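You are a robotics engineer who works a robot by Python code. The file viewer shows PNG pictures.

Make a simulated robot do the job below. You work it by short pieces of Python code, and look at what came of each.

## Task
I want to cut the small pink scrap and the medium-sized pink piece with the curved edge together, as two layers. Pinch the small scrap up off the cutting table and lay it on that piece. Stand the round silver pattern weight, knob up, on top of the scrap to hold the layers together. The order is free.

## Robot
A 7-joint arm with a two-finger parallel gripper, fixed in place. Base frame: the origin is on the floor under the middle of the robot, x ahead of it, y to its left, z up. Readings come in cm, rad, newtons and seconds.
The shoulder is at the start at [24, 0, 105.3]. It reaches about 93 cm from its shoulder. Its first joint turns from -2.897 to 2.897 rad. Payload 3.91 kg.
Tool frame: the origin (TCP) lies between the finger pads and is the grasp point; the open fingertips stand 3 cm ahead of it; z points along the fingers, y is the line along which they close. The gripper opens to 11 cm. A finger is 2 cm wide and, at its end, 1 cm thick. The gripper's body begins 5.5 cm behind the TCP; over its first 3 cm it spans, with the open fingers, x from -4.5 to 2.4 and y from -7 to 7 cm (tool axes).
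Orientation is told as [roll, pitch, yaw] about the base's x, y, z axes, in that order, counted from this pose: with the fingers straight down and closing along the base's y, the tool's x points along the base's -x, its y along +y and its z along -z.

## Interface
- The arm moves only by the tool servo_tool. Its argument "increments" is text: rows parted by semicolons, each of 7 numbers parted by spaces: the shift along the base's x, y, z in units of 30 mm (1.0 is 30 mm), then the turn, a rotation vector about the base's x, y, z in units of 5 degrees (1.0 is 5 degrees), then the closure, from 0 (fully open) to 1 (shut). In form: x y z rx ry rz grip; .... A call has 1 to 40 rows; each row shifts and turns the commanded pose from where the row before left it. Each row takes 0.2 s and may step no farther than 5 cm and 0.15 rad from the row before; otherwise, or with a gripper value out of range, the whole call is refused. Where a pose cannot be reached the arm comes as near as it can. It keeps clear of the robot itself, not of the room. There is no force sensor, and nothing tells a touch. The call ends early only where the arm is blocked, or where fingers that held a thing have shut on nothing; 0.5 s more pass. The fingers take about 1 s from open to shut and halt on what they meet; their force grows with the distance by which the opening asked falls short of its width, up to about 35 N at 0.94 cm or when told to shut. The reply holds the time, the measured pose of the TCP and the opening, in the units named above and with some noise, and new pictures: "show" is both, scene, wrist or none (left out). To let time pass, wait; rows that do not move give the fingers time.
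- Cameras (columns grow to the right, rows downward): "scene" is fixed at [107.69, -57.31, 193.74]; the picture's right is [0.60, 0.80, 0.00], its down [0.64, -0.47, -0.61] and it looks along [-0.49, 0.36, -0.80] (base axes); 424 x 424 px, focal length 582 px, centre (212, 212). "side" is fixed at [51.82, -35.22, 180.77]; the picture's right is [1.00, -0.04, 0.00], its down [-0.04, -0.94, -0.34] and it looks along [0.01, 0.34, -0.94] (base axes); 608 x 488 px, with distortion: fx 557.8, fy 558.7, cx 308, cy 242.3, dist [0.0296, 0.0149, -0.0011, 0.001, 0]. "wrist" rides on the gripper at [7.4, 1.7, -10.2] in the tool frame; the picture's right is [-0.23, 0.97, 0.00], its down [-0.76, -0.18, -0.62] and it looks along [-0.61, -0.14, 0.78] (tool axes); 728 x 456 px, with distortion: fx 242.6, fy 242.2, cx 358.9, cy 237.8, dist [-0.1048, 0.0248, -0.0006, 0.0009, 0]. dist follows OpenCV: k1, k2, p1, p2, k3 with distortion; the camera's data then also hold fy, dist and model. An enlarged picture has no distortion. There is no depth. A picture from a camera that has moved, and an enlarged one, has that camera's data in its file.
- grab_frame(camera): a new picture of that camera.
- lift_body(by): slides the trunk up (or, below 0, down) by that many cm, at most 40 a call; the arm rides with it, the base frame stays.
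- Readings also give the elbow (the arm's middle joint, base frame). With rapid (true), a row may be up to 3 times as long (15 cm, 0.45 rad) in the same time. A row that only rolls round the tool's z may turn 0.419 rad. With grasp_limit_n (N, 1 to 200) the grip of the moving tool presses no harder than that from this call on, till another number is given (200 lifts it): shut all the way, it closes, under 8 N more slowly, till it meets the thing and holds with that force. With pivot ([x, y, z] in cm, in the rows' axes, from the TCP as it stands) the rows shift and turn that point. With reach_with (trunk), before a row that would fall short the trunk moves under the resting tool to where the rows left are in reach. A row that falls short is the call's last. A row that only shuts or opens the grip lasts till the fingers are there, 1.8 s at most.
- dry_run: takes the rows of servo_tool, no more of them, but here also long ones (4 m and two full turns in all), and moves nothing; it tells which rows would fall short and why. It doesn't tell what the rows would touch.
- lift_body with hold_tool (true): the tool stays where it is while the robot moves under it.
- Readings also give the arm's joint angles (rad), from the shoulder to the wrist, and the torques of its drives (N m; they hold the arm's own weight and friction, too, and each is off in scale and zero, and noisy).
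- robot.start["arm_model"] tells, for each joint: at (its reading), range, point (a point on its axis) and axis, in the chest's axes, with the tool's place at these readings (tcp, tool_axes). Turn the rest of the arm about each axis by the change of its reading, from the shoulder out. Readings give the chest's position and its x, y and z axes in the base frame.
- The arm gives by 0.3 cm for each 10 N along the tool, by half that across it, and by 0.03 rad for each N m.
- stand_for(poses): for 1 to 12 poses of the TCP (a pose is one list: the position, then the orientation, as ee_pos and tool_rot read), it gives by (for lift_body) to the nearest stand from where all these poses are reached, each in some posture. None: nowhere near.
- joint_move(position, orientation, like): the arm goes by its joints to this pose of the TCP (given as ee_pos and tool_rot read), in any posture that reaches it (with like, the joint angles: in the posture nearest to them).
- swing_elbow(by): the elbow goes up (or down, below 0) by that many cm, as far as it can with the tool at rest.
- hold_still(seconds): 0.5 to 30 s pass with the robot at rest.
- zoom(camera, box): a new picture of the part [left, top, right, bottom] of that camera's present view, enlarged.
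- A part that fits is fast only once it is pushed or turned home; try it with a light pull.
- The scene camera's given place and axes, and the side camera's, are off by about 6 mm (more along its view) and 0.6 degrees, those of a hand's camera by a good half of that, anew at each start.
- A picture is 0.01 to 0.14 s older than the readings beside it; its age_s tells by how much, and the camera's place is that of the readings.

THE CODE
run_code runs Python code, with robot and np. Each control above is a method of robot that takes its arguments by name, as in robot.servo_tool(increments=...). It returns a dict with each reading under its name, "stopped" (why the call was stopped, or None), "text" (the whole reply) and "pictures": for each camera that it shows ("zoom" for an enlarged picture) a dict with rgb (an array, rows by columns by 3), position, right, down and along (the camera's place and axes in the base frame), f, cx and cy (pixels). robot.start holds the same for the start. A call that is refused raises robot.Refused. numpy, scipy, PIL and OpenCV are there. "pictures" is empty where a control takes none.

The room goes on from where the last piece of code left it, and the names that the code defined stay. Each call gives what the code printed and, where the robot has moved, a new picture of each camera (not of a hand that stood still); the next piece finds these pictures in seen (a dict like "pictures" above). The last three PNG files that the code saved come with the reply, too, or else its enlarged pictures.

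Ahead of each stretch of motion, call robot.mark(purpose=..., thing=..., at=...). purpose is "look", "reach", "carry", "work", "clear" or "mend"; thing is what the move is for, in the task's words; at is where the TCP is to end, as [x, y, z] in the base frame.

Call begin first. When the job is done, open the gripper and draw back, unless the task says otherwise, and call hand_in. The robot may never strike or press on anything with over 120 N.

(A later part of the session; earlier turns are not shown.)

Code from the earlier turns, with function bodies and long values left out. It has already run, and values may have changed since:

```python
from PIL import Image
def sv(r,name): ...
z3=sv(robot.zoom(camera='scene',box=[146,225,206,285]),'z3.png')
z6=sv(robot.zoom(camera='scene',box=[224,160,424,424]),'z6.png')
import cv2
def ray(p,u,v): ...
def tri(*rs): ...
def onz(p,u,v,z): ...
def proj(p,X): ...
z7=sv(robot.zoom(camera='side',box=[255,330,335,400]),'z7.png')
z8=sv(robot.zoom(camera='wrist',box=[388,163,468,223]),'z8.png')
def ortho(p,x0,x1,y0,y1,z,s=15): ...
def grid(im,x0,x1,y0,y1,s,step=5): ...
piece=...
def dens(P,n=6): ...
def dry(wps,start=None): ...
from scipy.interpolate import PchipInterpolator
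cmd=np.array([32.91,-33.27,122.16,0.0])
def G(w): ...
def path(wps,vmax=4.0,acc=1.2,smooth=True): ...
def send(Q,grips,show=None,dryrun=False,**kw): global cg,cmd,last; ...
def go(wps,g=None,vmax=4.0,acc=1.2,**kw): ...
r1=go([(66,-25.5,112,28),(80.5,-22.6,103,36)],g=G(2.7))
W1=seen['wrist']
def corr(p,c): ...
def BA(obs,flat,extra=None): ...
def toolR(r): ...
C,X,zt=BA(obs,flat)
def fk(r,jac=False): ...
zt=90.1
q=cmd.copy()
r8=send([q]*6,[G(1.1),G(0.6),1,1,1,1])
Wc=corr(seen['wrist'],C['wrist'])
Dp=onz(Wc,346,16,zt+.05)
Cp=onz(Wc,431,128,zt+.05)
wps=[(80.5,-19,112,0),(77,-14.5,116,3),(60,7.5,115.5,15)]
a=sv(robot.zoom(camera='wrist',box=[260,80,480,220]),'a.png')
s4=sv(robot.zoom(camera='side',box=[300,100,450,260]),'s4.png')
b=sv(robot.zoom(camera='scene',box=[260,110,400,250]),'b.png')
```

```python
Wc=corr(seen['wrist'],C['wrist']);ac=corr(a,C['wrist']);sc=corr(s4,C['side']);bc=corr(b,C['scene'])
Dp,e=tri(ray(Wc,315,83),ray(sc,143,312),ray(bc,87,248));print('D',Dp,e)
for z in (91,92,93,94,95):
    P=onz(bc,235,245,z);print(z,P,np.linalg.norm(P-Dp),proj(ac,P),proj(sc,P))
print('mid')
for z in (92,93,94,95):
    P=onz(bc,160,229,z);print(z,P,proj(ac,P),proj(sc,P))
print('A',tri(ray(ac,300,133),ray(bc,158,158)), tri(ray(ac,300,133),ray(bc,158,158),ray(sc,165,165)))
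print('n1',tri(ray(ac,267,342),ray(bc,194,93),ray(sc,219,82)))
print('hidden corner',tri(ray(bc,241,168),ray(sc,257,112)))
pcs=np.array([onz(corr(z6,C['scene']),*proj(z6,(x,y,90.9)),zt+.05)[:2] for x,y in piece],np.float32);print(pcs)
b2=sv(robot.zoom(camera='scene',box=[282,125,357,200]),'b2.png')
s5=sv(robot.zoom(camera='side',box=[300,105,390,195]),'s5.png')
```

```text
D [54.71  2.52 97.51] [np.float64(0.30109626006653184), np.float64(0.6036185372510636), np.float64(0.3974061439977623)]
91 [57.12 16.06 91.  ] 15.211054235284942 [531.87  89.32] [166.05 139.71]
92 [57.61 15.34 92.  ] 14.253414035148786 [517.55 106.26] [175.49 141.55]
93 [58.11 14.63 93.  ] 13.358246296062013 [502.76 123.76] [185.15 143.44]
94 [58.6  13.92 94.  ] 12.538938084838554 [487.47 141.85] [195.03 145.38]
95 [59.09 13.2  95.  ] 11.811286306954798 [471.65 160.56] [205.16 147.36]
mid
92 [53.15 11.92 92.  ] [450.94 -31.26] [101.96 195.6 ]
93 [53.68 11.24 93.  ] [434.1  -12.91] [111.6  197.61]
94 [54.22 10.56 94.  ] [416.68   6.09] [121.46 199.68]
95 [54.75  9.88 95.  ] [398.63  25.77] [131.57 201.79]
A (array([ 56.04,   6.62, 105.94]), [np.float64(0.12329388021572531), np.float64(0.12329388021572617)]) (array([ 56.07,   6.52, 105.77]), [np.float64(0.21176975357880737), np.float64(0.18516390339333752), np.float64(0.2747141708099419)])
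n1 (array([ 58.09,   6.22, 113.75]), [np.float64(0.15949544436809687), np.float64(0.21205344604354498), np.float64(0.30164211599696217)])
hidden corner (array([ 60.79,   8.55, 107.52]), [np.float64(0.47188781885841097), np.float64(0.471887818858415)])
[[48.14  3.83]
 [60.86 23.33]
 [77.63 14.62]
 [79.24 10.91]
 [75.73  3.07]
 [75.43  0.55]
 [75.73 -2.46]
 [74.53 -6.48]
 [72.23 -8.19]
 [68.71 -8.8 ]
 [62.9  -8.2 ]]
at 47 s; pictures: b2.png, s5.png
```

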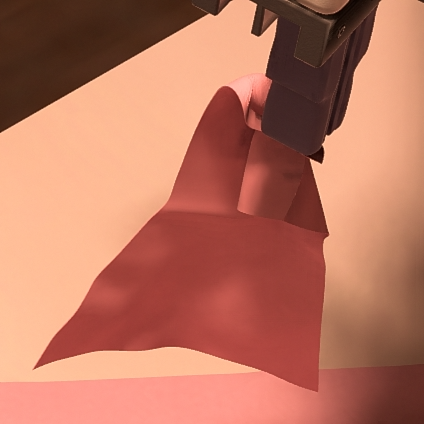

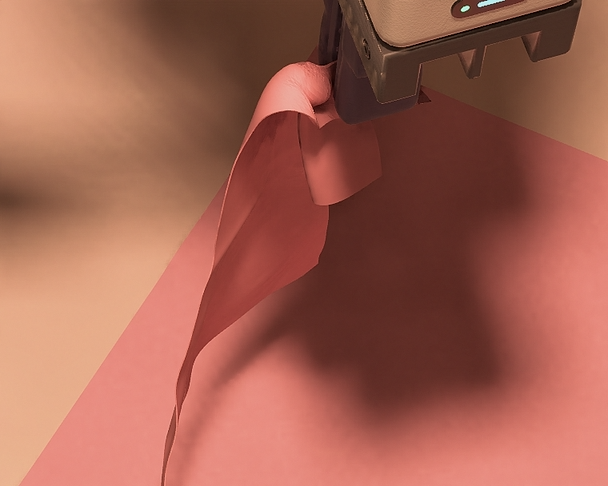

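```python
b2c=corr(b2,C['scene']);s5c=corr(s5,C['side'])
print('C',tri(ray(b2c,318,391),ray(s5c,319,264)));print('H',tri(ray(b2c,238,211),ray(s5c,314,205)));print('B',tri(ray(b2c,329,234),ray(s5c,381,176)))
def wristcam(r):
    R=toolR(r['tool_rot']);R0=toolR(r1['tool_rot']);M=R@R0.T
    p=dict(W1);p['position']=np.array(r['ee_pos'])+R@np.array([7.4,1.7,-10.2])
    for k in('right','down','along'):p[k]=M@W1[k]
    return corr(p,C['wrist'])
w8=wristcam(r8);A8=onz(w8,341,9,zt+.5);B8=onz(w8,479,64,zt+.5);f8=(B8-A8)[:2]/np.linalg.norm(B8-A8);n8=np.array([f8[1],-f8[0]])
print(A8,B8,np.degrees(np.arctan2(f8[1],f8[0])),(np.array(r8['ee_pos'])-A8)[:2]@f8,(np.array(r8['ee_pos'])-A8)[:2]@n8)
wps=[(59.3,12.0,111.8,6),(60.0,12.1,109.3,3),(63.5,8.6,105.1,-3),(66.6,5.4,100.6,-9)]
print(go(wps,vmax=1.6,acc=0.4,dryrun=True))
r11=go(wps,vmax=1.6,acc=0.4)
a=sv(robot.zoom(camera='wrist',box=[230,0,570,220]),'a.png')
s4=sv(robot.zoom(camera='side',box=[300,120,440,250]),'s4.png')
b=sv(robot.zoom(camera='scene',box=[285,165,385,265]),'b.png')
```

```text
C (array([59.98, 12.21, 95.29]), [np.float64(0.2154149462340663), np.float64(0.21541494623405996)])
H (array([ 58.66,   6.78, 108.09]), [np.float64(0.03596161657224294), np.float64(0.035961616572239945)])
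B (array([ 60.81,   8.75, 107.1 ]), [np.float64(0.5200756594039567), np.float64(0.5200756594039463)])
[ 74.75 -19.99  90.6 ] [ 77.96 -14.32  90.6 ] 60.487269101605484 3.580862937356962 9.024511109845987
every row is in reach
18 rows; cmd [ 66.6   5.4 100.6  -9. ] stopped None
time_s: 51.3
ee_pos: [66.54, 5.43, 100.68]
tool_rot: [0.0, 0.001, -0.156]
width: 0.16
joint angles: [-1.148, 1.792, 1.29, 1.967, -1.888, -1.738, -0.721]
joint torques: [-0.86, 13.98, -4.92, -2.34, -0.11, -0.09, -0.2]
elbow: [41.4, 30.57, 114.27]
joints allow a turn about the tool's z of: [3.665, -2.269]
trunk travel left (down, up): [-56.8, 11.5]
chest position: [14.0, -0.11, 105.36]
chest axes: [[1.0, 0.0, 0.0], [0.0, 1.0, 0.0], [0.0, 0.0, 1.0]]
at 52 s; pictures: scene, wrist, side, a.png, s4.png, b.png
```

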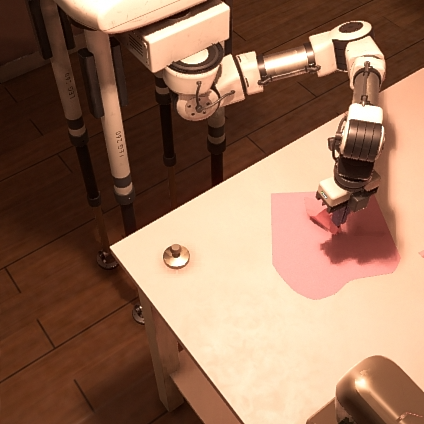

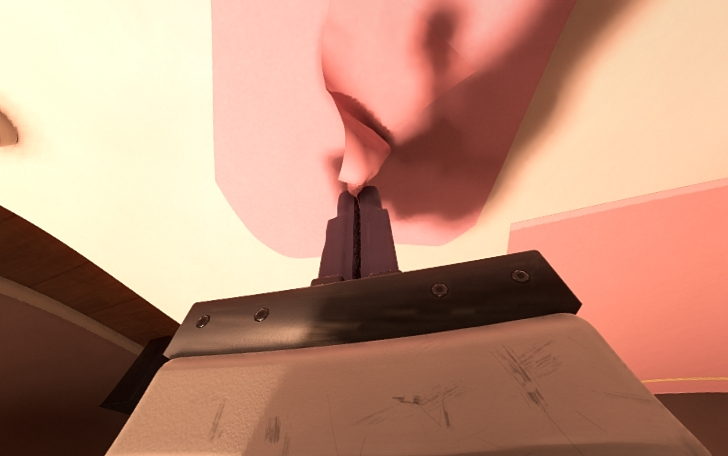

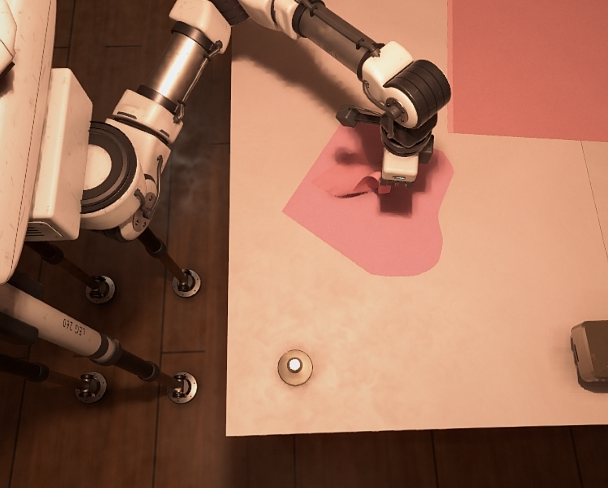

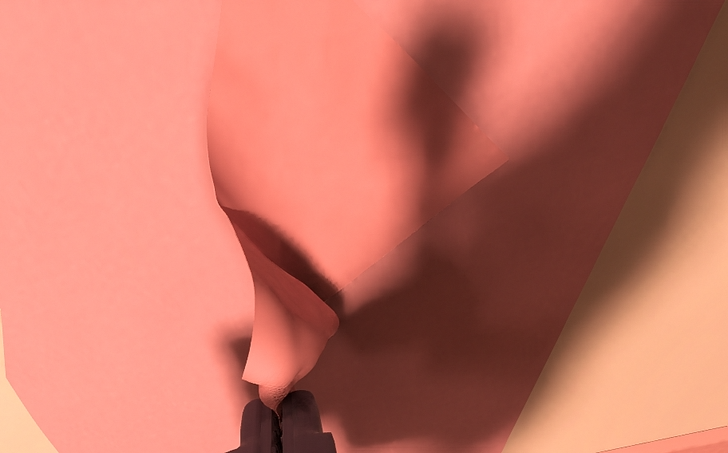

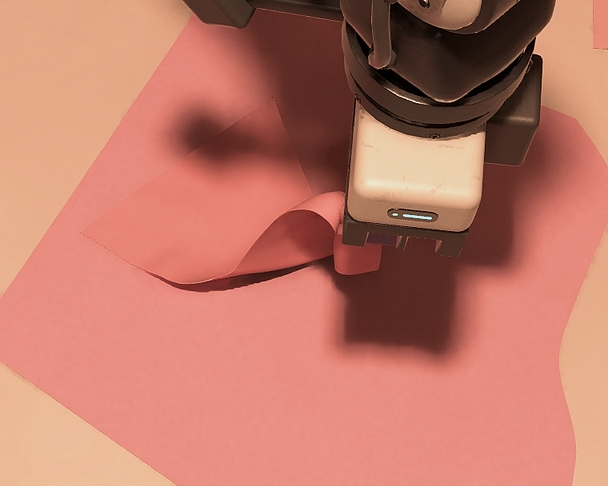

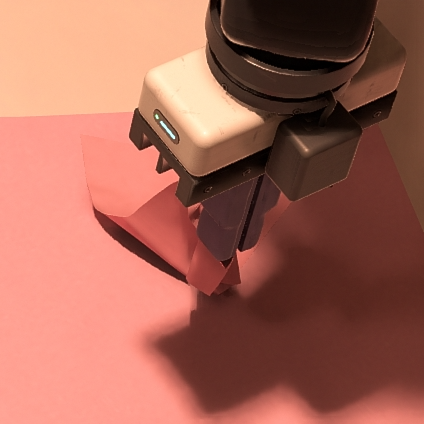

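```python
sc=corr(s4,C['side']);ac=corr(a,C['wrist']);bc=corr(b,C['scene'])
print('D',onz(sc,80,234,zt+.1),onz(bc,80,135,zt+.1),'C',onz(sc,273,96,zt+.1),onz(ac,511,161,zt+.1))
print('A',tri(ray(sc,233,274),ray(ac,219,204),ray(bc,128,217)))
print('n1',tri(ray(ac,242,379),ray(bc,187,207)))
b2=sv(robot.zoom(camera='scene',box=[300,190,360,250]),'b2.png')
s5=sv(robot.zoom(camera='side',box=[340,160,410,215]),'s5.png')
a2=sv(robot.zoom(camera='wrist',box=[290,80,450,205]),'a2.png')
```

```text
D [53.33  9.21 90.2 ] [53.43  9.24 90.2 ] C [63.06 16.37 90.2 ] [63.06 16.28 90.2 ]
A (array([60.19,  5.72, 92.89]), [np.float64(0.12363500493903738), np.float64(0.1940067565538948), np.float64(0.18200492263872586)])
n1 (array([64.11,  5.09, 98.43]), [np.float64(0.03060285096791535), np.float64(0.030602850967913854)])
at 52 s; pictures: b2.png, s5.png, a2.png
```

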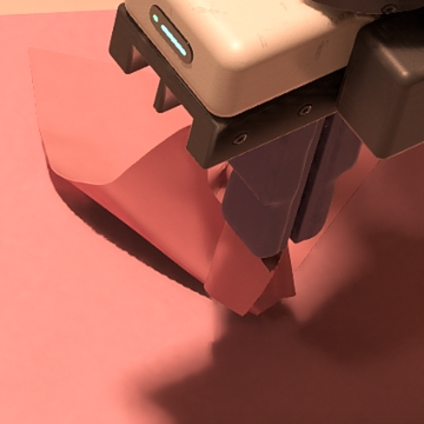

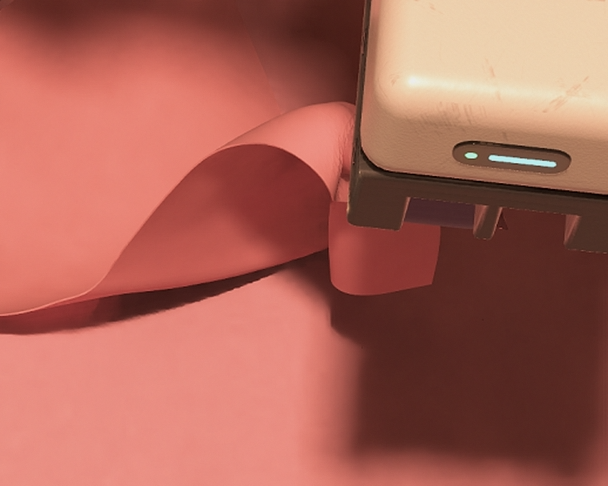

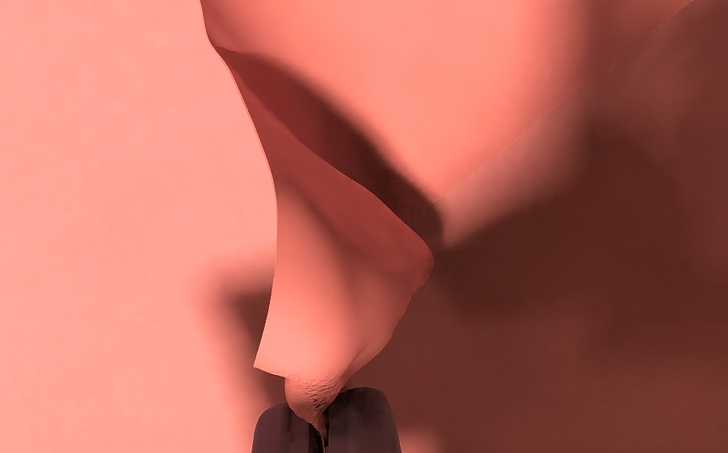

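```python
b2c=corr(b2,C['scene']);s5c=corr(s5,C['side']);a2c=corr(a2,C['wrist'])
Rt=toolR(last['tool_rot']);T=np.array(last['ee_pos'])
for nme,u,v in [('H',(243,315),(432,285)),('U',(204,283),(335,288)),('poke',(279,262),(507,229)),('topU',(226,222),(331,203))]:
    P,e=tri(ray(b2c,*u),ray(s5c,*v));print(nme,P,np.round(e,2),Rt.T@(P-T))
for uv in [(296,295),(257,315)]:
  for z in (90.2,91,92,93,94):
    P=onz(b2c,*uv,z);print(uv,P,proj(a2c,P),proj(s5c,P))
print(onz(a2c,432,207,zt+.1),onz(s5c,283,107,zt+.1))
```

```text
H [66.76  5.04 94.09] [0.03 0.03] [-0.28 -0.35  6.59]
U [64.95  5.34 93.44] [0.03 0.03] [ 1.55 -0.34  7.25]
poke [67.63  4.5  98.04] [0.2 0.2] [-1.23 -0.75  2.64]
topU [64.66  6.07 95.64] [0.02 0.02] [1.95 0.34 5.04]
(296, 295) [65.59  9.34 90.2 ] [461.76 213.11] [333.28 176.48]
(296, 295) [65.92  8.83 91.  ] [449.15 244.16] [355.52 181.14]
(296, 295) [66.32  8.18 92.  ] [432.81 284.42] [383.92 187.09]
(296, 295) [66.73  7.54 93.  ] [415.77 326.39] [412.98 193.19]
(296, 295) [67.13  6.9  94.  ] [398.   370.18] [442.75 199.43]
(257, 315) [65.42  7.85 90.2 ] [401.63 230.01] [330.59 241.95]
(257, 315) [65.75  7.35 91.  ] [388.68 260.82] [352.94 246.74]
(257, 315) [66.16  6.72 92.  ] [371.9  300.75] [381.48 252.84]
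(257, 315) [66.56  6.09 93.  ] [354.41 342.37] [410.69 259.1 ]
(257, 315) [66.97  5.47 94.  ] [336.16 385.78] [440.61 265.5 ]
[65.19  8.71 90.2 ] [64.67 10.97 90.2 ]
at 52 s; pictures: none, as the robot has not moved
```

```python
robot.mark(purpose='carry',thing='small pink scrap',at=[69.4,-0.9,93.7])
r12=go([(68.1,4.1,97.8,-10),(68.9,1.0,95.8,-11)],vmax=1.2,acc=0.4)
b2=sv(robot.zoom(camera='scene',box=[300,200,370,270]),'b2.png')
s5=sv(robot.zoom(camera='side',box=[305,140,435,245]),'s5.png')
a2=sv(robot.zoom(camera='wrist',box=[260,70,520,235]),'a2.png')
```

```text
9 rows; cmd [ 68.9   1.   95.8 -11. ] stopped None
time_s: 53.7
ee_pos: [68.9, 1.16, 96.06]
tool_rot: [-0.001, -0.004, -0.185]
width: 0.16
joint angles: [-1.025, 1.759, 1.403, 1.951, -1.808, -1.649, -0.766]
joint torques: [-0.98, 14.17, -5.38, -1.34, -0.1, -0.22, -0.2]
elbow: [45.26, 28.34, 112.68]
joints allow a turn about the tool's z of: [3.665, -2.269]
trunk travel left (down, up): [-56.8, 11.5]
chest position: [14.05, 0.02, 105.43]
chest axes: [[1.0, 0.0, 0.0001], [0.0, 1.0, 0.0001], [-0.0001, -0.0001, 1.0]]
at 54 s; pictures: scene, wrist, side, b2.png, s5.png, a2.png
```

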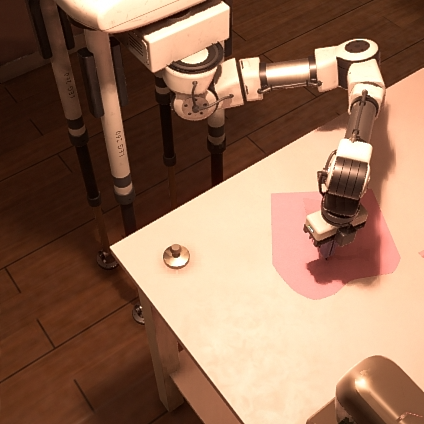

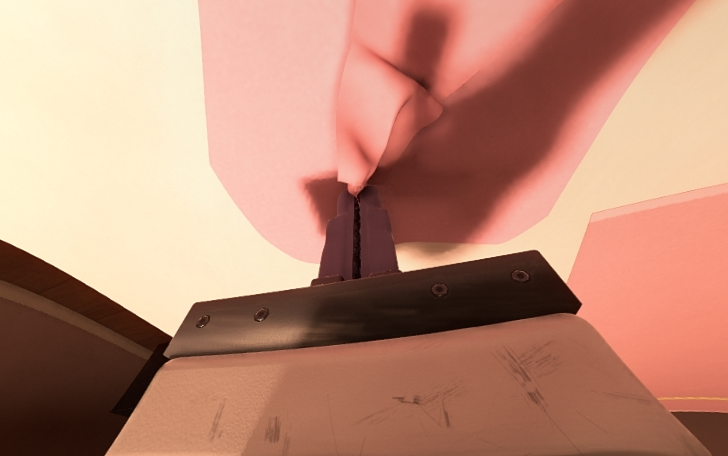

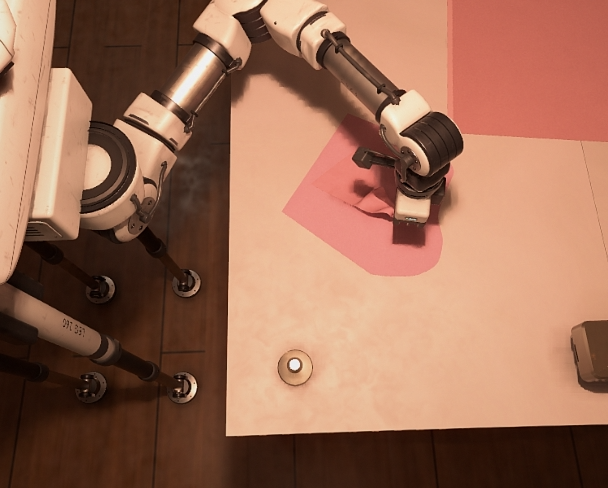

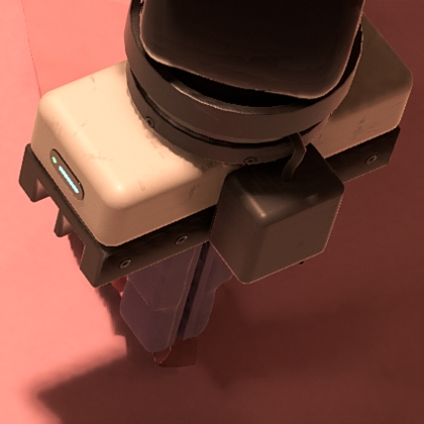

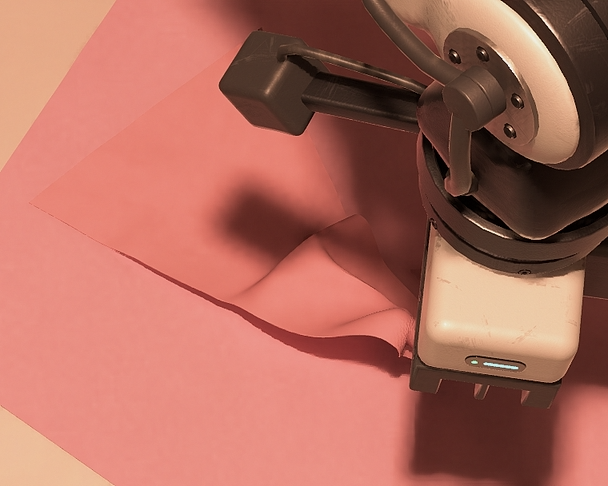

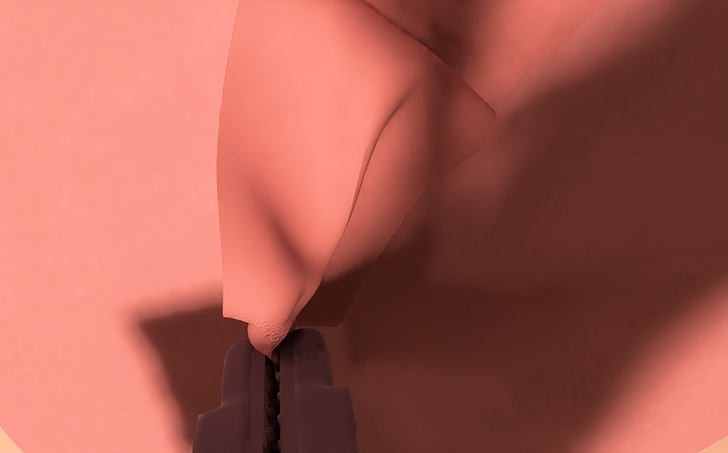

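```python
robot.mark(purpose='carry',thing='small pink scrap',at=[70.0,-0.9,93.8])
r13=go([(69.7,-0.4,94.7,-14),(70.0,-0.9,93.75,-16)],vmax=1.2,acc=0.5)
a1=sv(robot.zoom(camera='wrist',box=[260,70,520,235]),'a1.png')
robot.mark(purpose='clear',thing='small pink scrap',at=[70.0,-0.9,93.8])
q=cmd.copy()
r14=send([q]*5,[G(w) for w in(0.9,1.8,2.8,3.9,5.0)])
s5=sv(robot.zoom(camera='side',box=[305,150,445,280]),'s5.png')
a2=sv(robot.zoom(camera='wrist',box=[240,70,520,245]),'a2.png')
```

```text
5 rows; cmd [ 70.    -0.9   93.75 -16.  ] stopped None
time_s: 55.2
ee_pos: [69.97, -0.83, 93.85]
tool_rot: [0.001, 0.004, -0.274]
width: 0.16
joint angles: [-0.96, 1.728, 1.443, 1.923, -1.765, -1.637, -0.705]
joint torques: [-1.49, 14.9, -5.34, -1.23, -0.07, -0.06, -0.2]
elbow: [47.27, 27.24, 111.18]
joints allow a turn about the tool's z of: [3.665, -2.443]
trunk travel left (down, up): [-56.8, 11.5]
chest position: [14.06, 0.03, 105.4]
chest axes: [[1.0, 0.0, 0.0], [0.0, 1.0, 0.0], [0.0, 0.0, 1.0]]
5 rows; cmd [ 70.    -0.9   93.75 -16.  ] stopped None
time_s: 58.5
ee_pos: [69.96, -0.82, 93.84]
tool_rot: [0.001, 0.004, -0.274]
width: 5.02
joint angles: [-0.96, 1.726, 1.443, 1.925, -1.765, -1.637, -0.705]
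joint torques: [-1.18, 15.23, -5.44, -1.45, -0.15, -0.15, -0.17]
elbow: [47.27, 27.24, 111.18]
joints allow a turn about the tool's z of: [3.665, -2.443]
trunk travel left (down, up): [-56.8, 11.5]
chest position: [14.06, 0.03, 105.4]
chest axes: [[1.0, 0.0, 0.0], [0.0, 1.0, 0.0], [0.0, 0.0, 1.0]]
at 59 s; pictures: scene, wrist, side, a1.png, s5.png, a2.png
```

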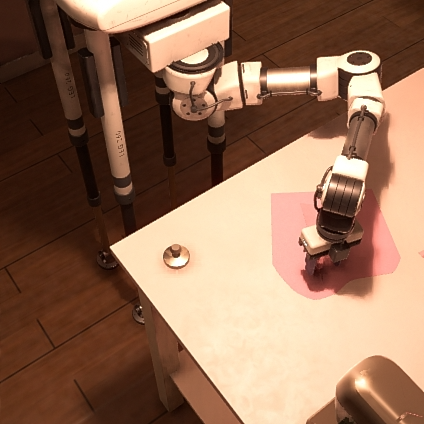

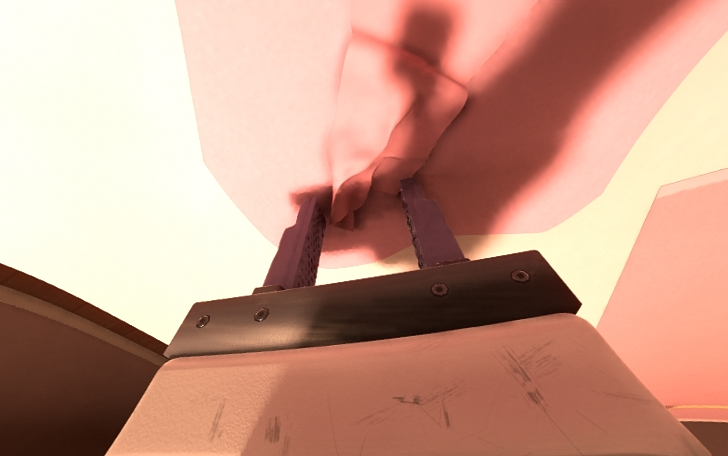

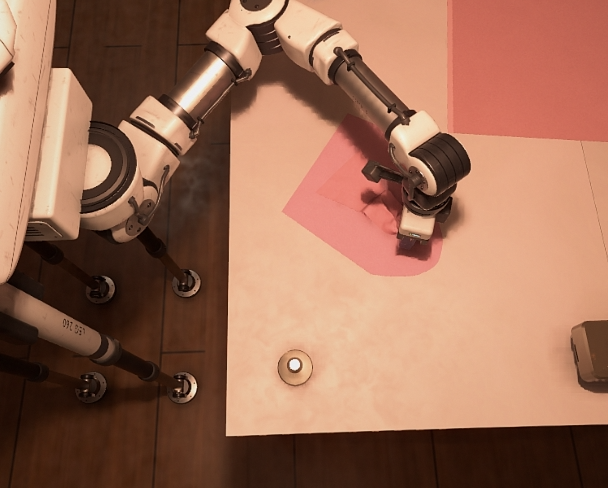

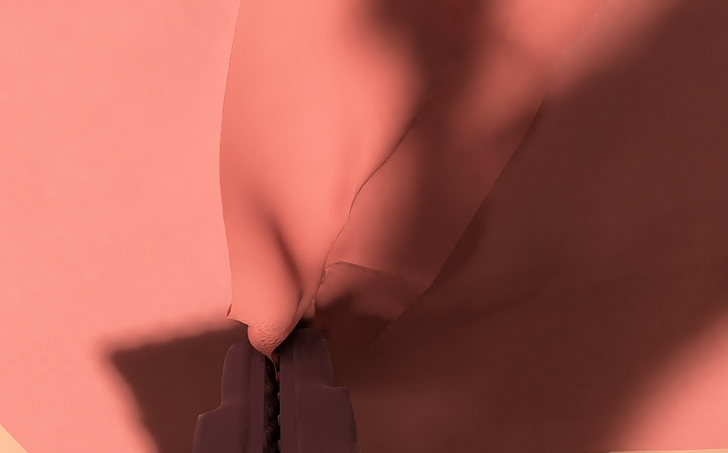

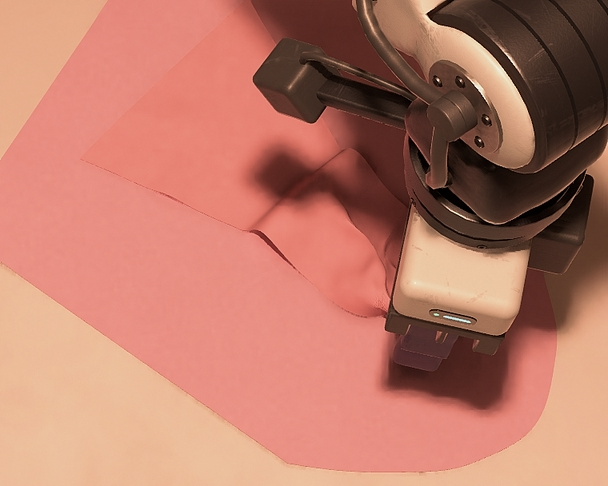

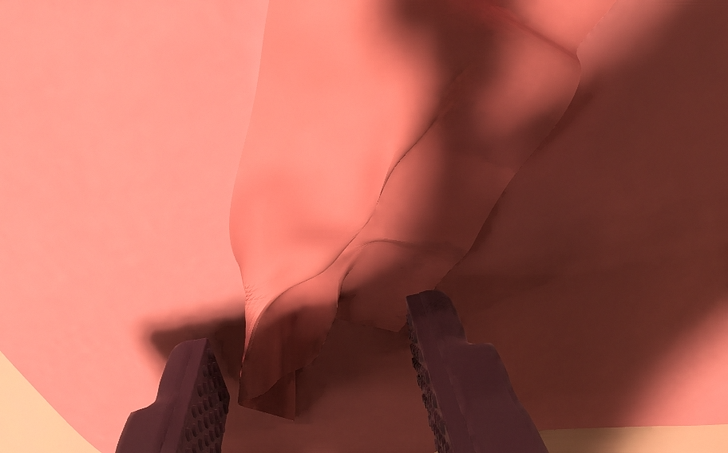

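```python
def enh(p,name,sig=40):
    im=p['rgb'].astype(np.float32);g=cv2.GaussianBlur(im.mean(2),(0,0),sig)[...,None]
    o=im/g*120;m=o.mean((0,1));o=np.clip((o-m)*2+m,0,255).astype(np.uint8);Image.fromarray(o).save(name);return p
Z=lambda c,b:robot.zoom(camera=c,box=b)['pictures']['zoom']
a2=enh(Z('wrist',[290,140,450,245]),'a2.png')
b2=enh(Z('scene',[295,235,355,295]),'b2.png')
s5=enh(Z('side',[355,185,435,260]),'s5.png')
```

```text
at 59 s; pictures: a2.png, b2.png, s5.png
```

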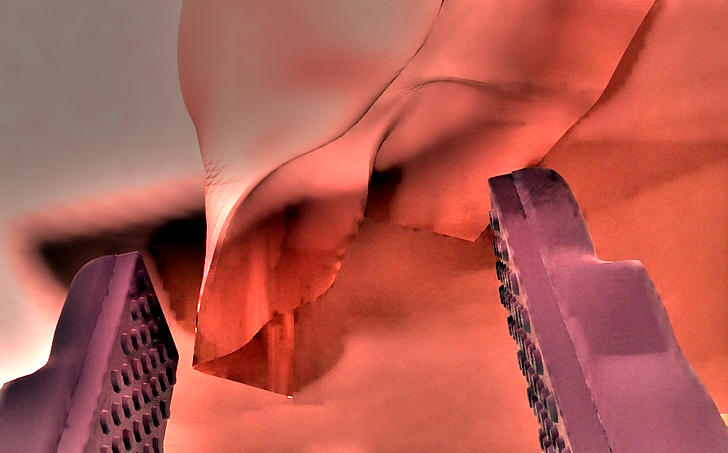

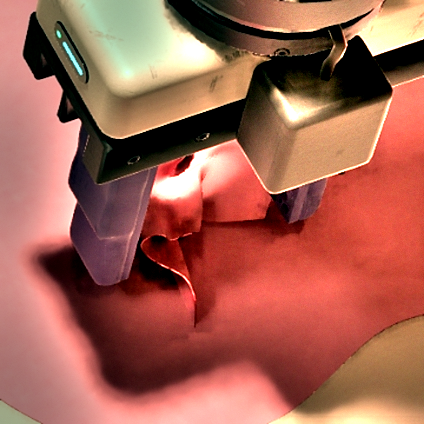

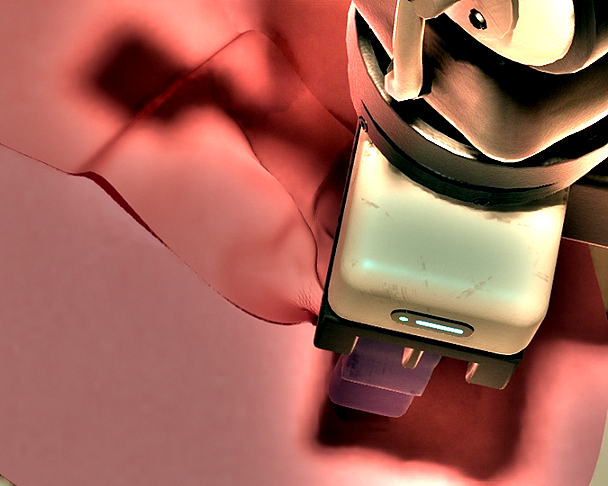

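```python
a2c=corr(a2,C['wrist']);b2c=corr(b2,C['scene']);s5c=corr(s5,C['side'])
Rt=toolR(last['tool_rot']);T=np.array(last['ee_pos'])
for nme,u,v in [('apex',(193,368),(141,243)),('tip',(293,397),(195,328)),('base',(365,215),(202,222)),('H',(473,241),(265,218)),('k',(333,285),(200,233)),('k2',(275,316),(170,238))]:
    P,e=tri(ray(a2c,*u),ray(b2c,*v));print(nme,P,np.round(e,2),Rt.T@(P-T))
for nme,u,v in [('n1',(205,170),(305,322)),('ridge',(400,75),(268,172))]:
    P,e=tri(ray(a2c,*u),ray(s5c,*v));print(nme,P,np.round(e,2),Rt.T@(P-T))
Wc=corr(seen['wrist'],C['wrist'])
print('A',tri(ray(Wc,351,33),ray(s5c,88,172)),'B',tri(ray(Wc,468,92),ray(s5c,255,31)))
def gam(p,name,g=0.6):
    im=p['rgb'].astype(np.float32)/255;Image.fromarray((im**g*255).astype(np.uint8)).save(name);return p
gam(a2,'a2.png');b3=gam(Z('scene',[305,252,340,287]),'b2.png')
```

```text
apex [69.84 -2.8  91.96] [0.03 0.03] [-0.42 -1.94  1.88]
tip [72.21 -2.49 90.09] [0.05 0.05] [-2.63 -1.    3.74]
base [69.69  0.19 90.06] [0.06 0.06] [0.52 0.89 3.79]
H [70.77  1.55 90.37] [0. 0.] [-0.15  2.5   3.47]
k [70.18 -0.59 90.83] [0.01 0.01] [-0.16  0.28  3.01]
k2 [69.98 -1.56 91.22] [0.09 0.09] [-0.23 -0.71  2.62]
n1 [67.68 -1.38 90.58] [0.06 0.06] [ 2.03 -1.16  3.27]
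ridge [66.73  1.91 93.24] [0.19 0.19] [3.85 1.76 0.62]
A (array([62.09,  3.13, 90.61]), [np.float64(0.05761842442180073), np.float64(0.057618424421789056)]) B (array([67.07,  7.35, 90.12]), [np.float64(0.005520218440023426), np.float64(0.005520218440024393)])
at 59 s; pictures: a2.png, b2.png
```

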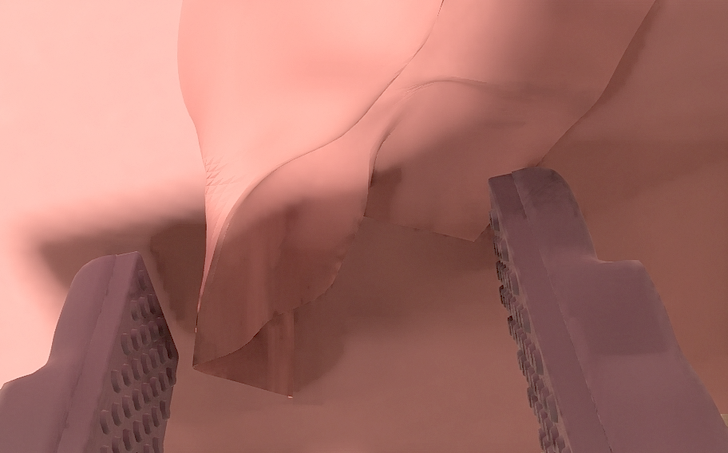

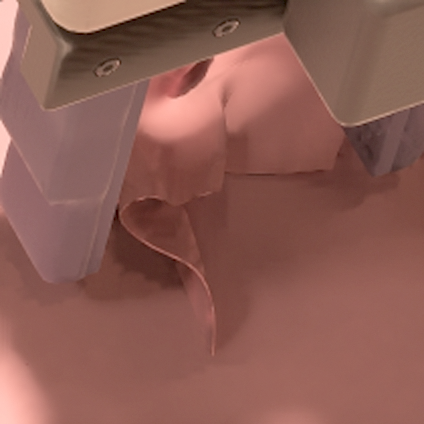

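```python
robot.mark(purpose='mend',thing='small pink scrap',at=[71.3,-2.55,93.4])
Q=np.array([(70.3,-1.35,93.75,-16),(70.8,-2.05,93.7,-16),(71.2,-2.45,93.55,-16),(71.3,-2.55,93.35,-16),(71.3,-2.55,93.3,-16)])
r15=send(Q,[G(w) for w in(5.0,4.5,3.6,2.8,2.4)])
a2=gam(Z('wrist',[290,140,450,245]),'a2.png')
b2=gam(Z('scene',[300,250,345,295]),'b2.png')
```

```text
5 rows; cmd [ 71.3   -2.55  93.3  -16.  ] stopped None
time_s: 60.0
ee_pos: [71.21, -2.57, 93.32]
tool_rot: [0.002, 0.006, -0.276]
width: 2.37
joint angles: [-0.901, 1.719, 1.457, 1.878, -1.751, -1.635, -0.717]
joint torques: [-1.37, 15.27, -5.44, -1.14, -0.09, -0.08, -0.16]
elbow: [48.83, 25.72, 111.18]
joints allow a turn about the tool's z of: [3.665, -2.443]
trunk travel left (down, up): [-56.8, 11.5]
chest position: [14.06, 0.03, 105.4]
chest axes: [[1.0, 0.0, 0.0], [0.0, 1.0, 0.0], [0.0, 0.0, 1.0]]
at 60 s; pictures: scene, wrist, side, a2.png, b2.png
```

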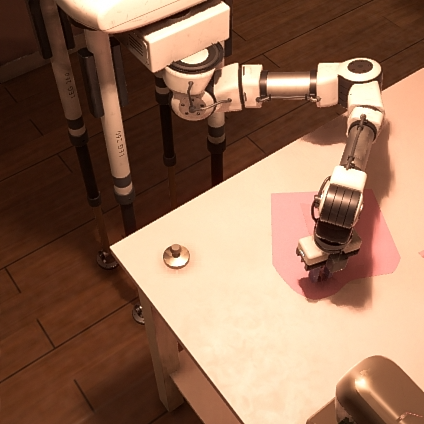

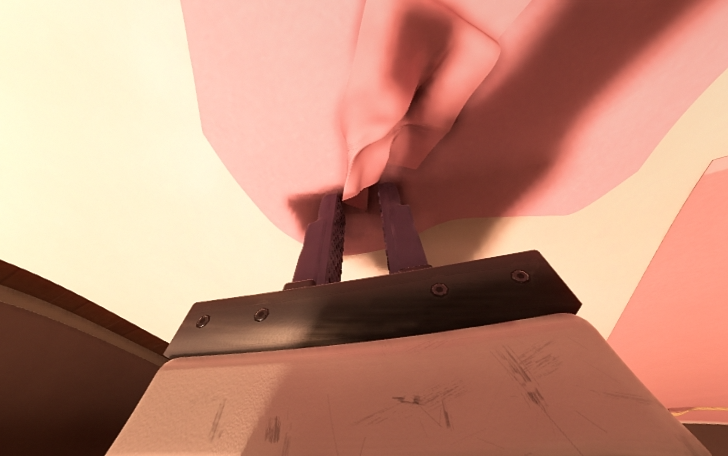

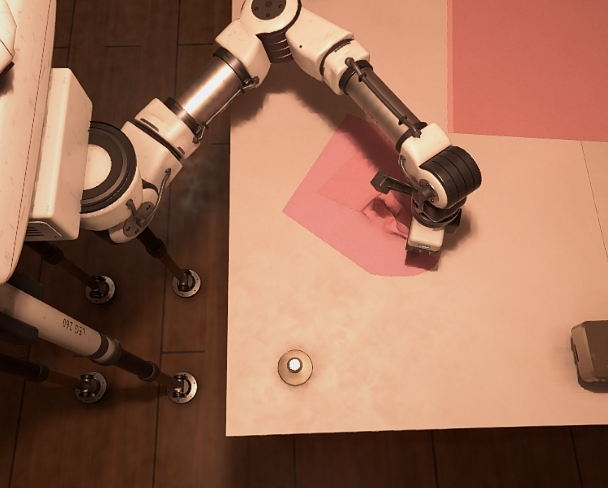

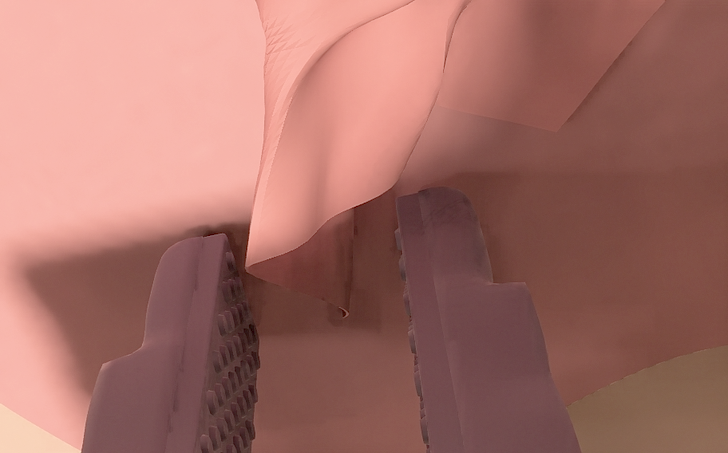

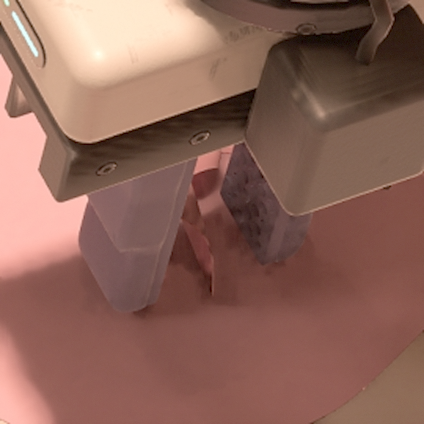

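```python
q=cmd.copy()
r16=send([q]*5,[G(1.6),G(0.8),1,1,1])
a2=gam(Z('wrist',[290,120,450,225]),'a2.png')
b2=gam(Z('scene',[300,250,345,295]),'b2.png')
```

```text
5 rows; cmd [ 71.3   -2.55  93.3  -16.  ] stopped None
time_s: 61.8
ee_pos: [71.21, -2.56, 93.32]
tool_rot: [0.002, 0.006, -0.276]
width: 0.17
joint angles: [-0.901, 1.719, 1.457, 1.88, -1.751, -1.635, -0.717]
joint torques: [-1.17, 15.69, -5.4, -1.37, -0.17, -0.13, -0.18]
elbow: [48.83, 25.72, 111.18]
joints allow a turn about the tool's z of: [3.665, -2.443]
trunk travel left (down, up): [-56.8, 11.5]
chest position: [14.06, 0.03, 105.4]
chest axes: [[1.0, 0.0, 0.0], [0.0, 1.0, 0.0], [0.0, 0.0, 1.0]]
at 62 s; pictures: scene, wrist, side, a2.png, b2.png
```

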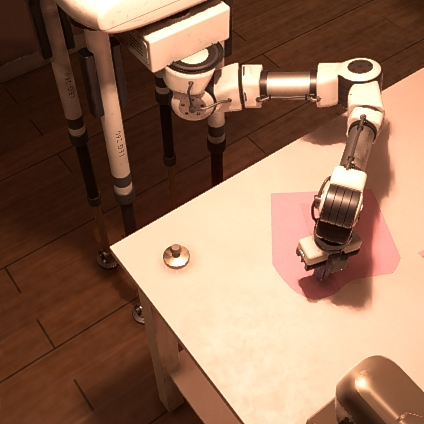

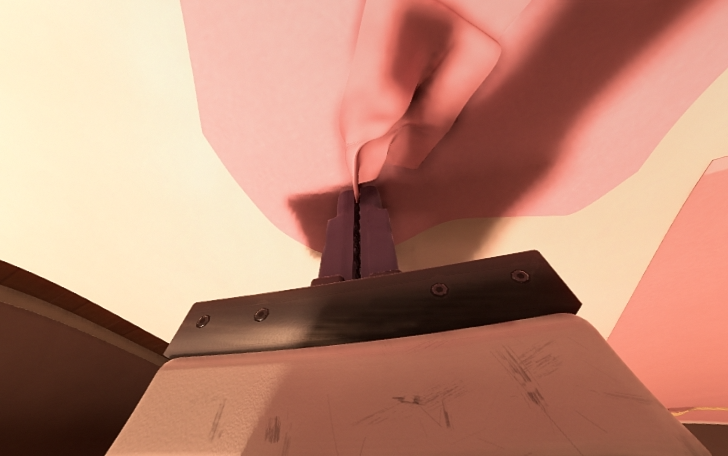

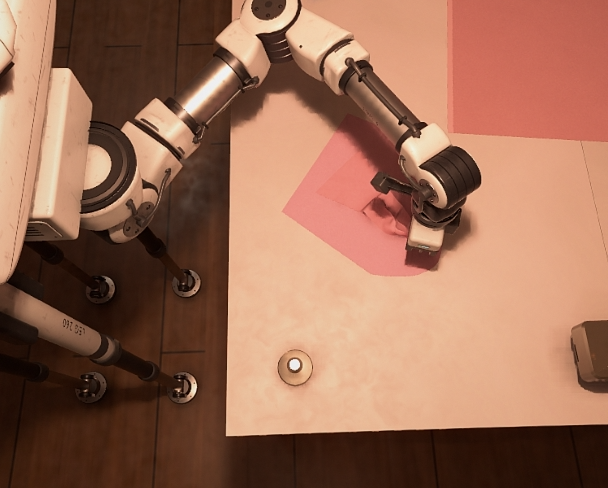

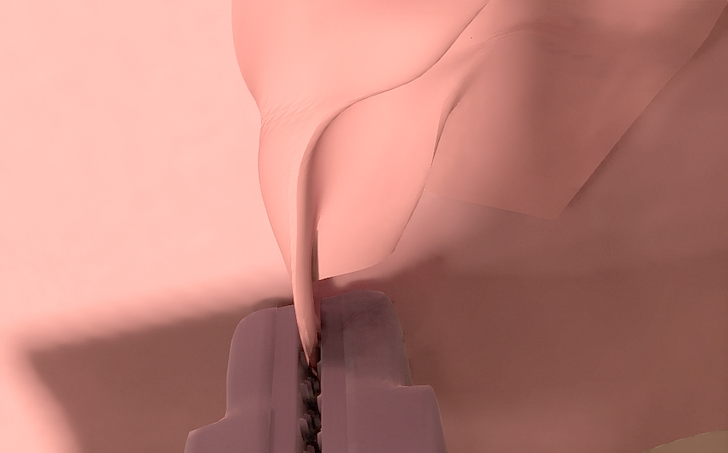

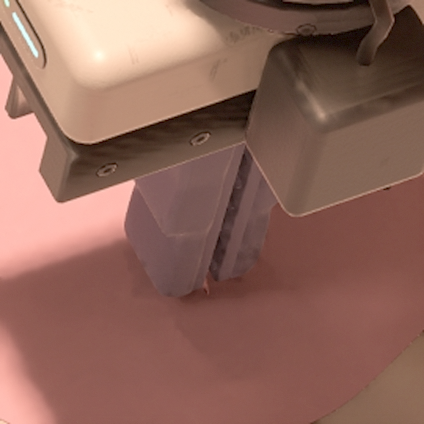

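```python
robot.mark(purpose='mend',thing='small pink scrap',at=[69.8,-6.1,93.7])
t=np.array([.06,.18,.34,.5,.66,.82,.94,1])
F=PchipInterpolator([0,.25,.6,1],[cmd,(71.2,-3.3,93.9,-26),(70.7,-4.8,94.1,-42),(69.8,-6.1,93.7,-60)])
print(send(F(t),[1]*8,dryrun=True))
r17=send(F(t),[1]*8)
a2=gam(Z('wrist',[260,30,560,225]),'a2.png',0.8)
s5=gam(Z('side',[345,185,445,285]),'s5.png',0.8)
b2=gam(Z('scene',[285,245,345,305]),'b2.png')
```

```text
every row is in reach
8 rows; cmd [ 69.8  -6.1  93.7 -60. ] stopped None
time_s: 63.7
ee_pos: [69.75, -6.05, 93.82]
tool_rot: [0.0, -0.001, -1.046]
width: 0.17
joint angles: [-0.84, 1.688, 1.417, 1.92, -1.735, -1.672, -0.052]
joint torques: [-1.0, 15.22, -5.63, -0.95, -0.08, -0.18, -0.16]
elbow: [50.34, 24.22, 109.94]
joints allow a turn about the tool's z of: [2.967, -2.967]
trunk travel left (down, up): [-56.8, 11.5]
chest position: [14.06, 0.03, 105.4]
chest axes: [[1.0, 0.0, 0.0], [0.0, 1.0, 0.0], [0.0, 0.0, 1.0]]
at 64 s; pictures: scene, wrist, side, a2.png, s5.png, b2.png
```

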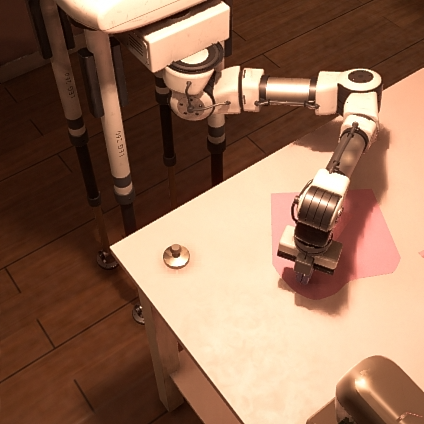

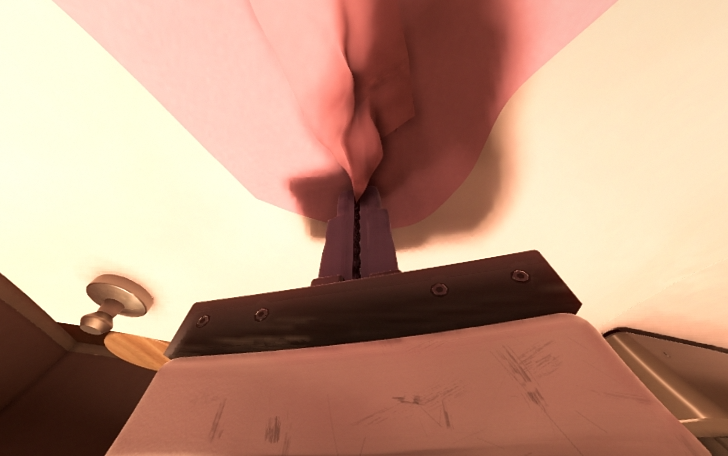

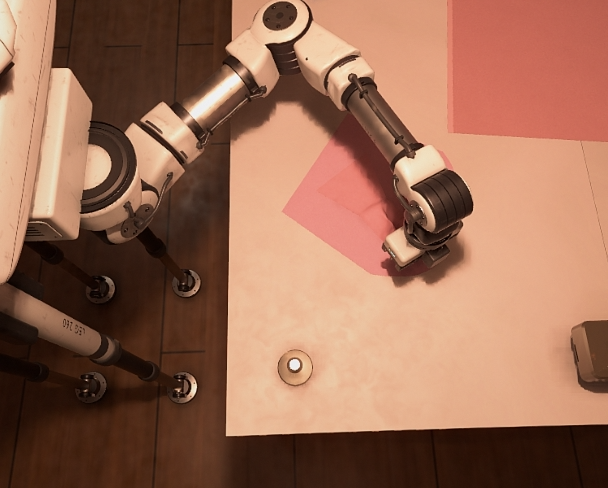

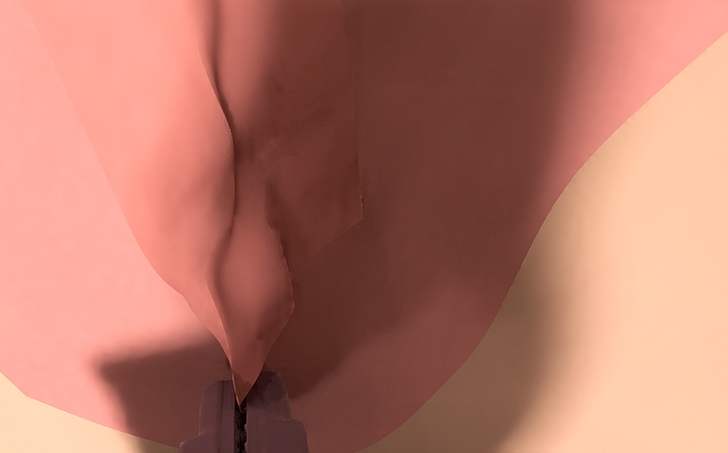

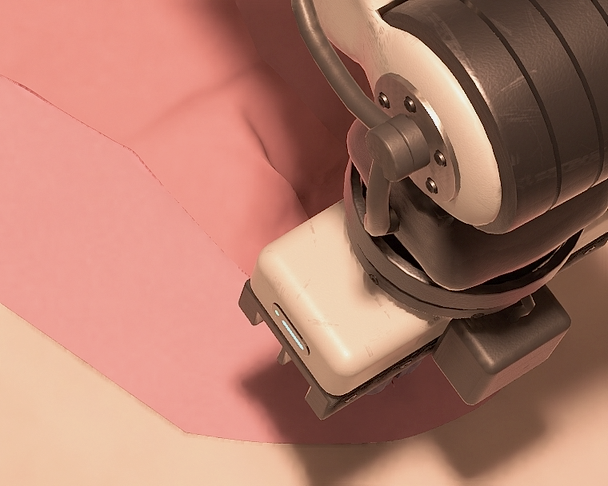

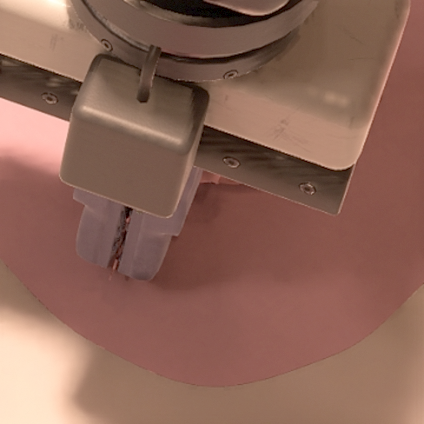

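```python
robot.mark(purpose='clear',thing='small pink scrap',at=[69.8,-6.1,93.7])
q=cmd.copy()
r18=send([q]*4,[G(w) for w in(1.2,2.5,3.8,5.0)])
a2=gam(Z('wrist',[250,60,540,240]),'a2.png',0.7)
s5=gam(Z('side',[345,185,445,285]),'s5.png',0.8)
b2=gam(Z('scene',[285,255,335,305]),'b2.png')
```

```text
4 rows; cmd [ 69.8  -6.1  93.7 -60. ] stopped None
time_s: 66.0
ee_pos: [69.75, -6.04, 93.83]
tool_rot: [0.002, -0.002, -1.043]
width: 4.97
joint angles: [-0.84, 1.688, 1.417, 1.92, -1.735, -1.672, -0.054]
joint torques: [-1.1, 15.37, -5.41, -1.12, -0.14, -0.16, -0.18]
elbow: [50.34, 24.22, 109.94]
joints allow a turn about the tool's z of: [2.967, -2.967]
trunk travel left (down, up): [-56.8, 11.5]
chest position: [14.06, 0.03, 105.4]
chest axes: [[1.0, 0.0, 0.0], [0.0, 1.0, 0.0], [0.0, 0.0, 1.0]]
at 66 s; pictures: scene, wrist, side, a2.png, s5.png, b2.png
```

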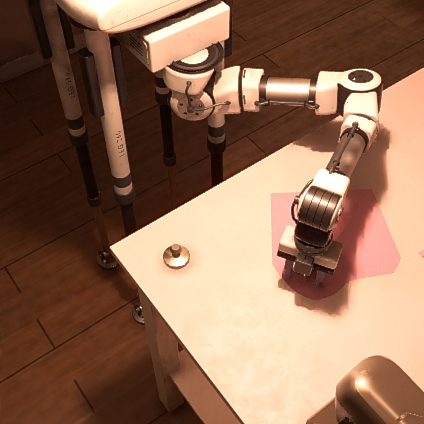

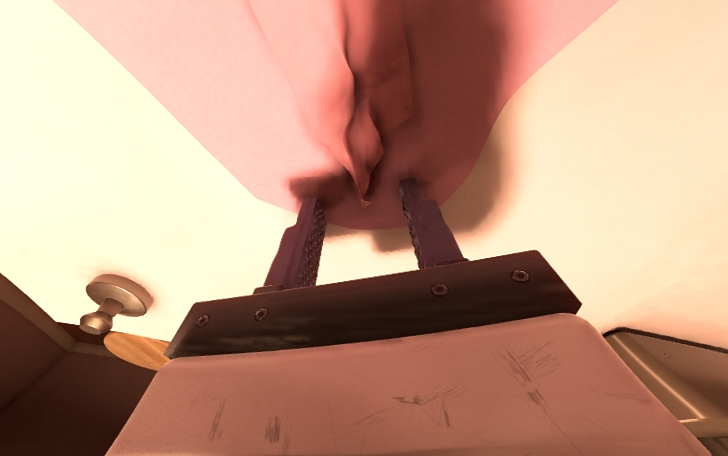

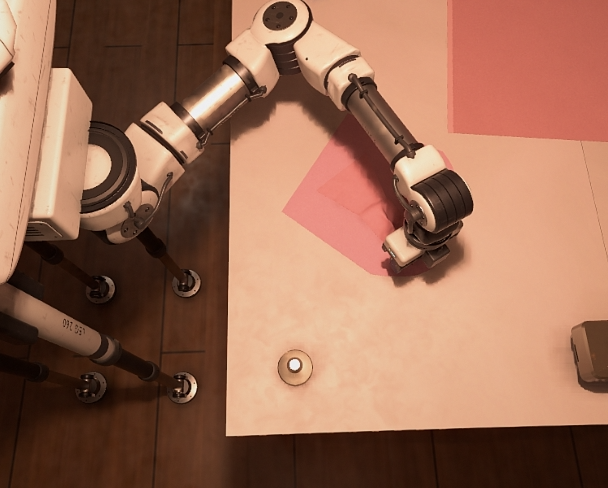

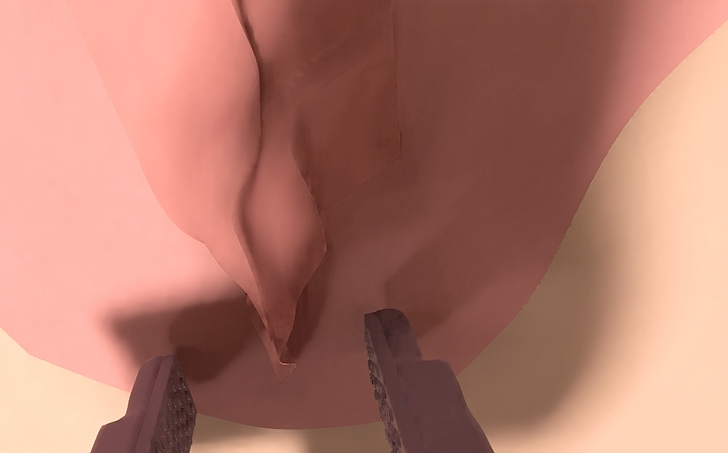

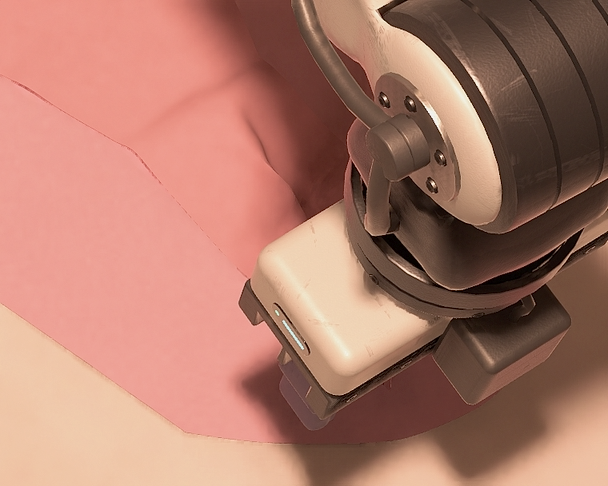

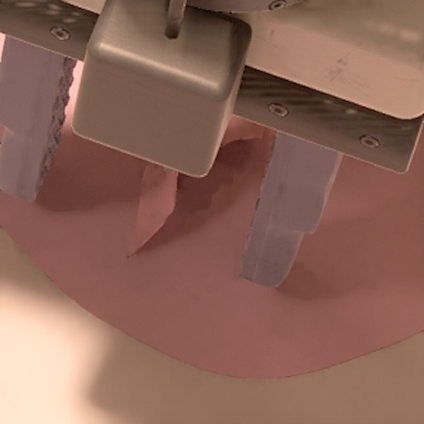

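```python
wk=gam(Z('wrist',[65,262,170,345]),'wk.png',0.8)
wkc=corr(wk,C['wrist']);z3c=corr(z3,C['scene']);z7c=corr(z7,C['side']);z8c=corr(z8,C['wrist'])
K=X['knob']
prof=[(2.85,0),(2.85,1.2),(0.85,1.8),(0.85,3.1),(1.22,3.6),(0.8,4.3)]
def drawW(p,ctr,name,z0=90.1):
    im=p['rgb'].copy()
    for r_,h in prof:
        th=np.linspace(0,2*np.pi,60);uv=proj(p,np.stack([ctr[0]+r_*np.cos(th),ctr[1]+r_*np.sin(th),np.full(60,z0+h)],1)).T
        cv2.polylines(im,[np.int32(uv*8)],True,(0,255,0),1,cv2.LINE_AA,3)
    Image.fromarray(im).save(name)
drawW(wkc,K,'a.png');drawW(z3c,K,'b.png')
```

```text
at 66 s; pictures: wk.png, a.png, b.png
```

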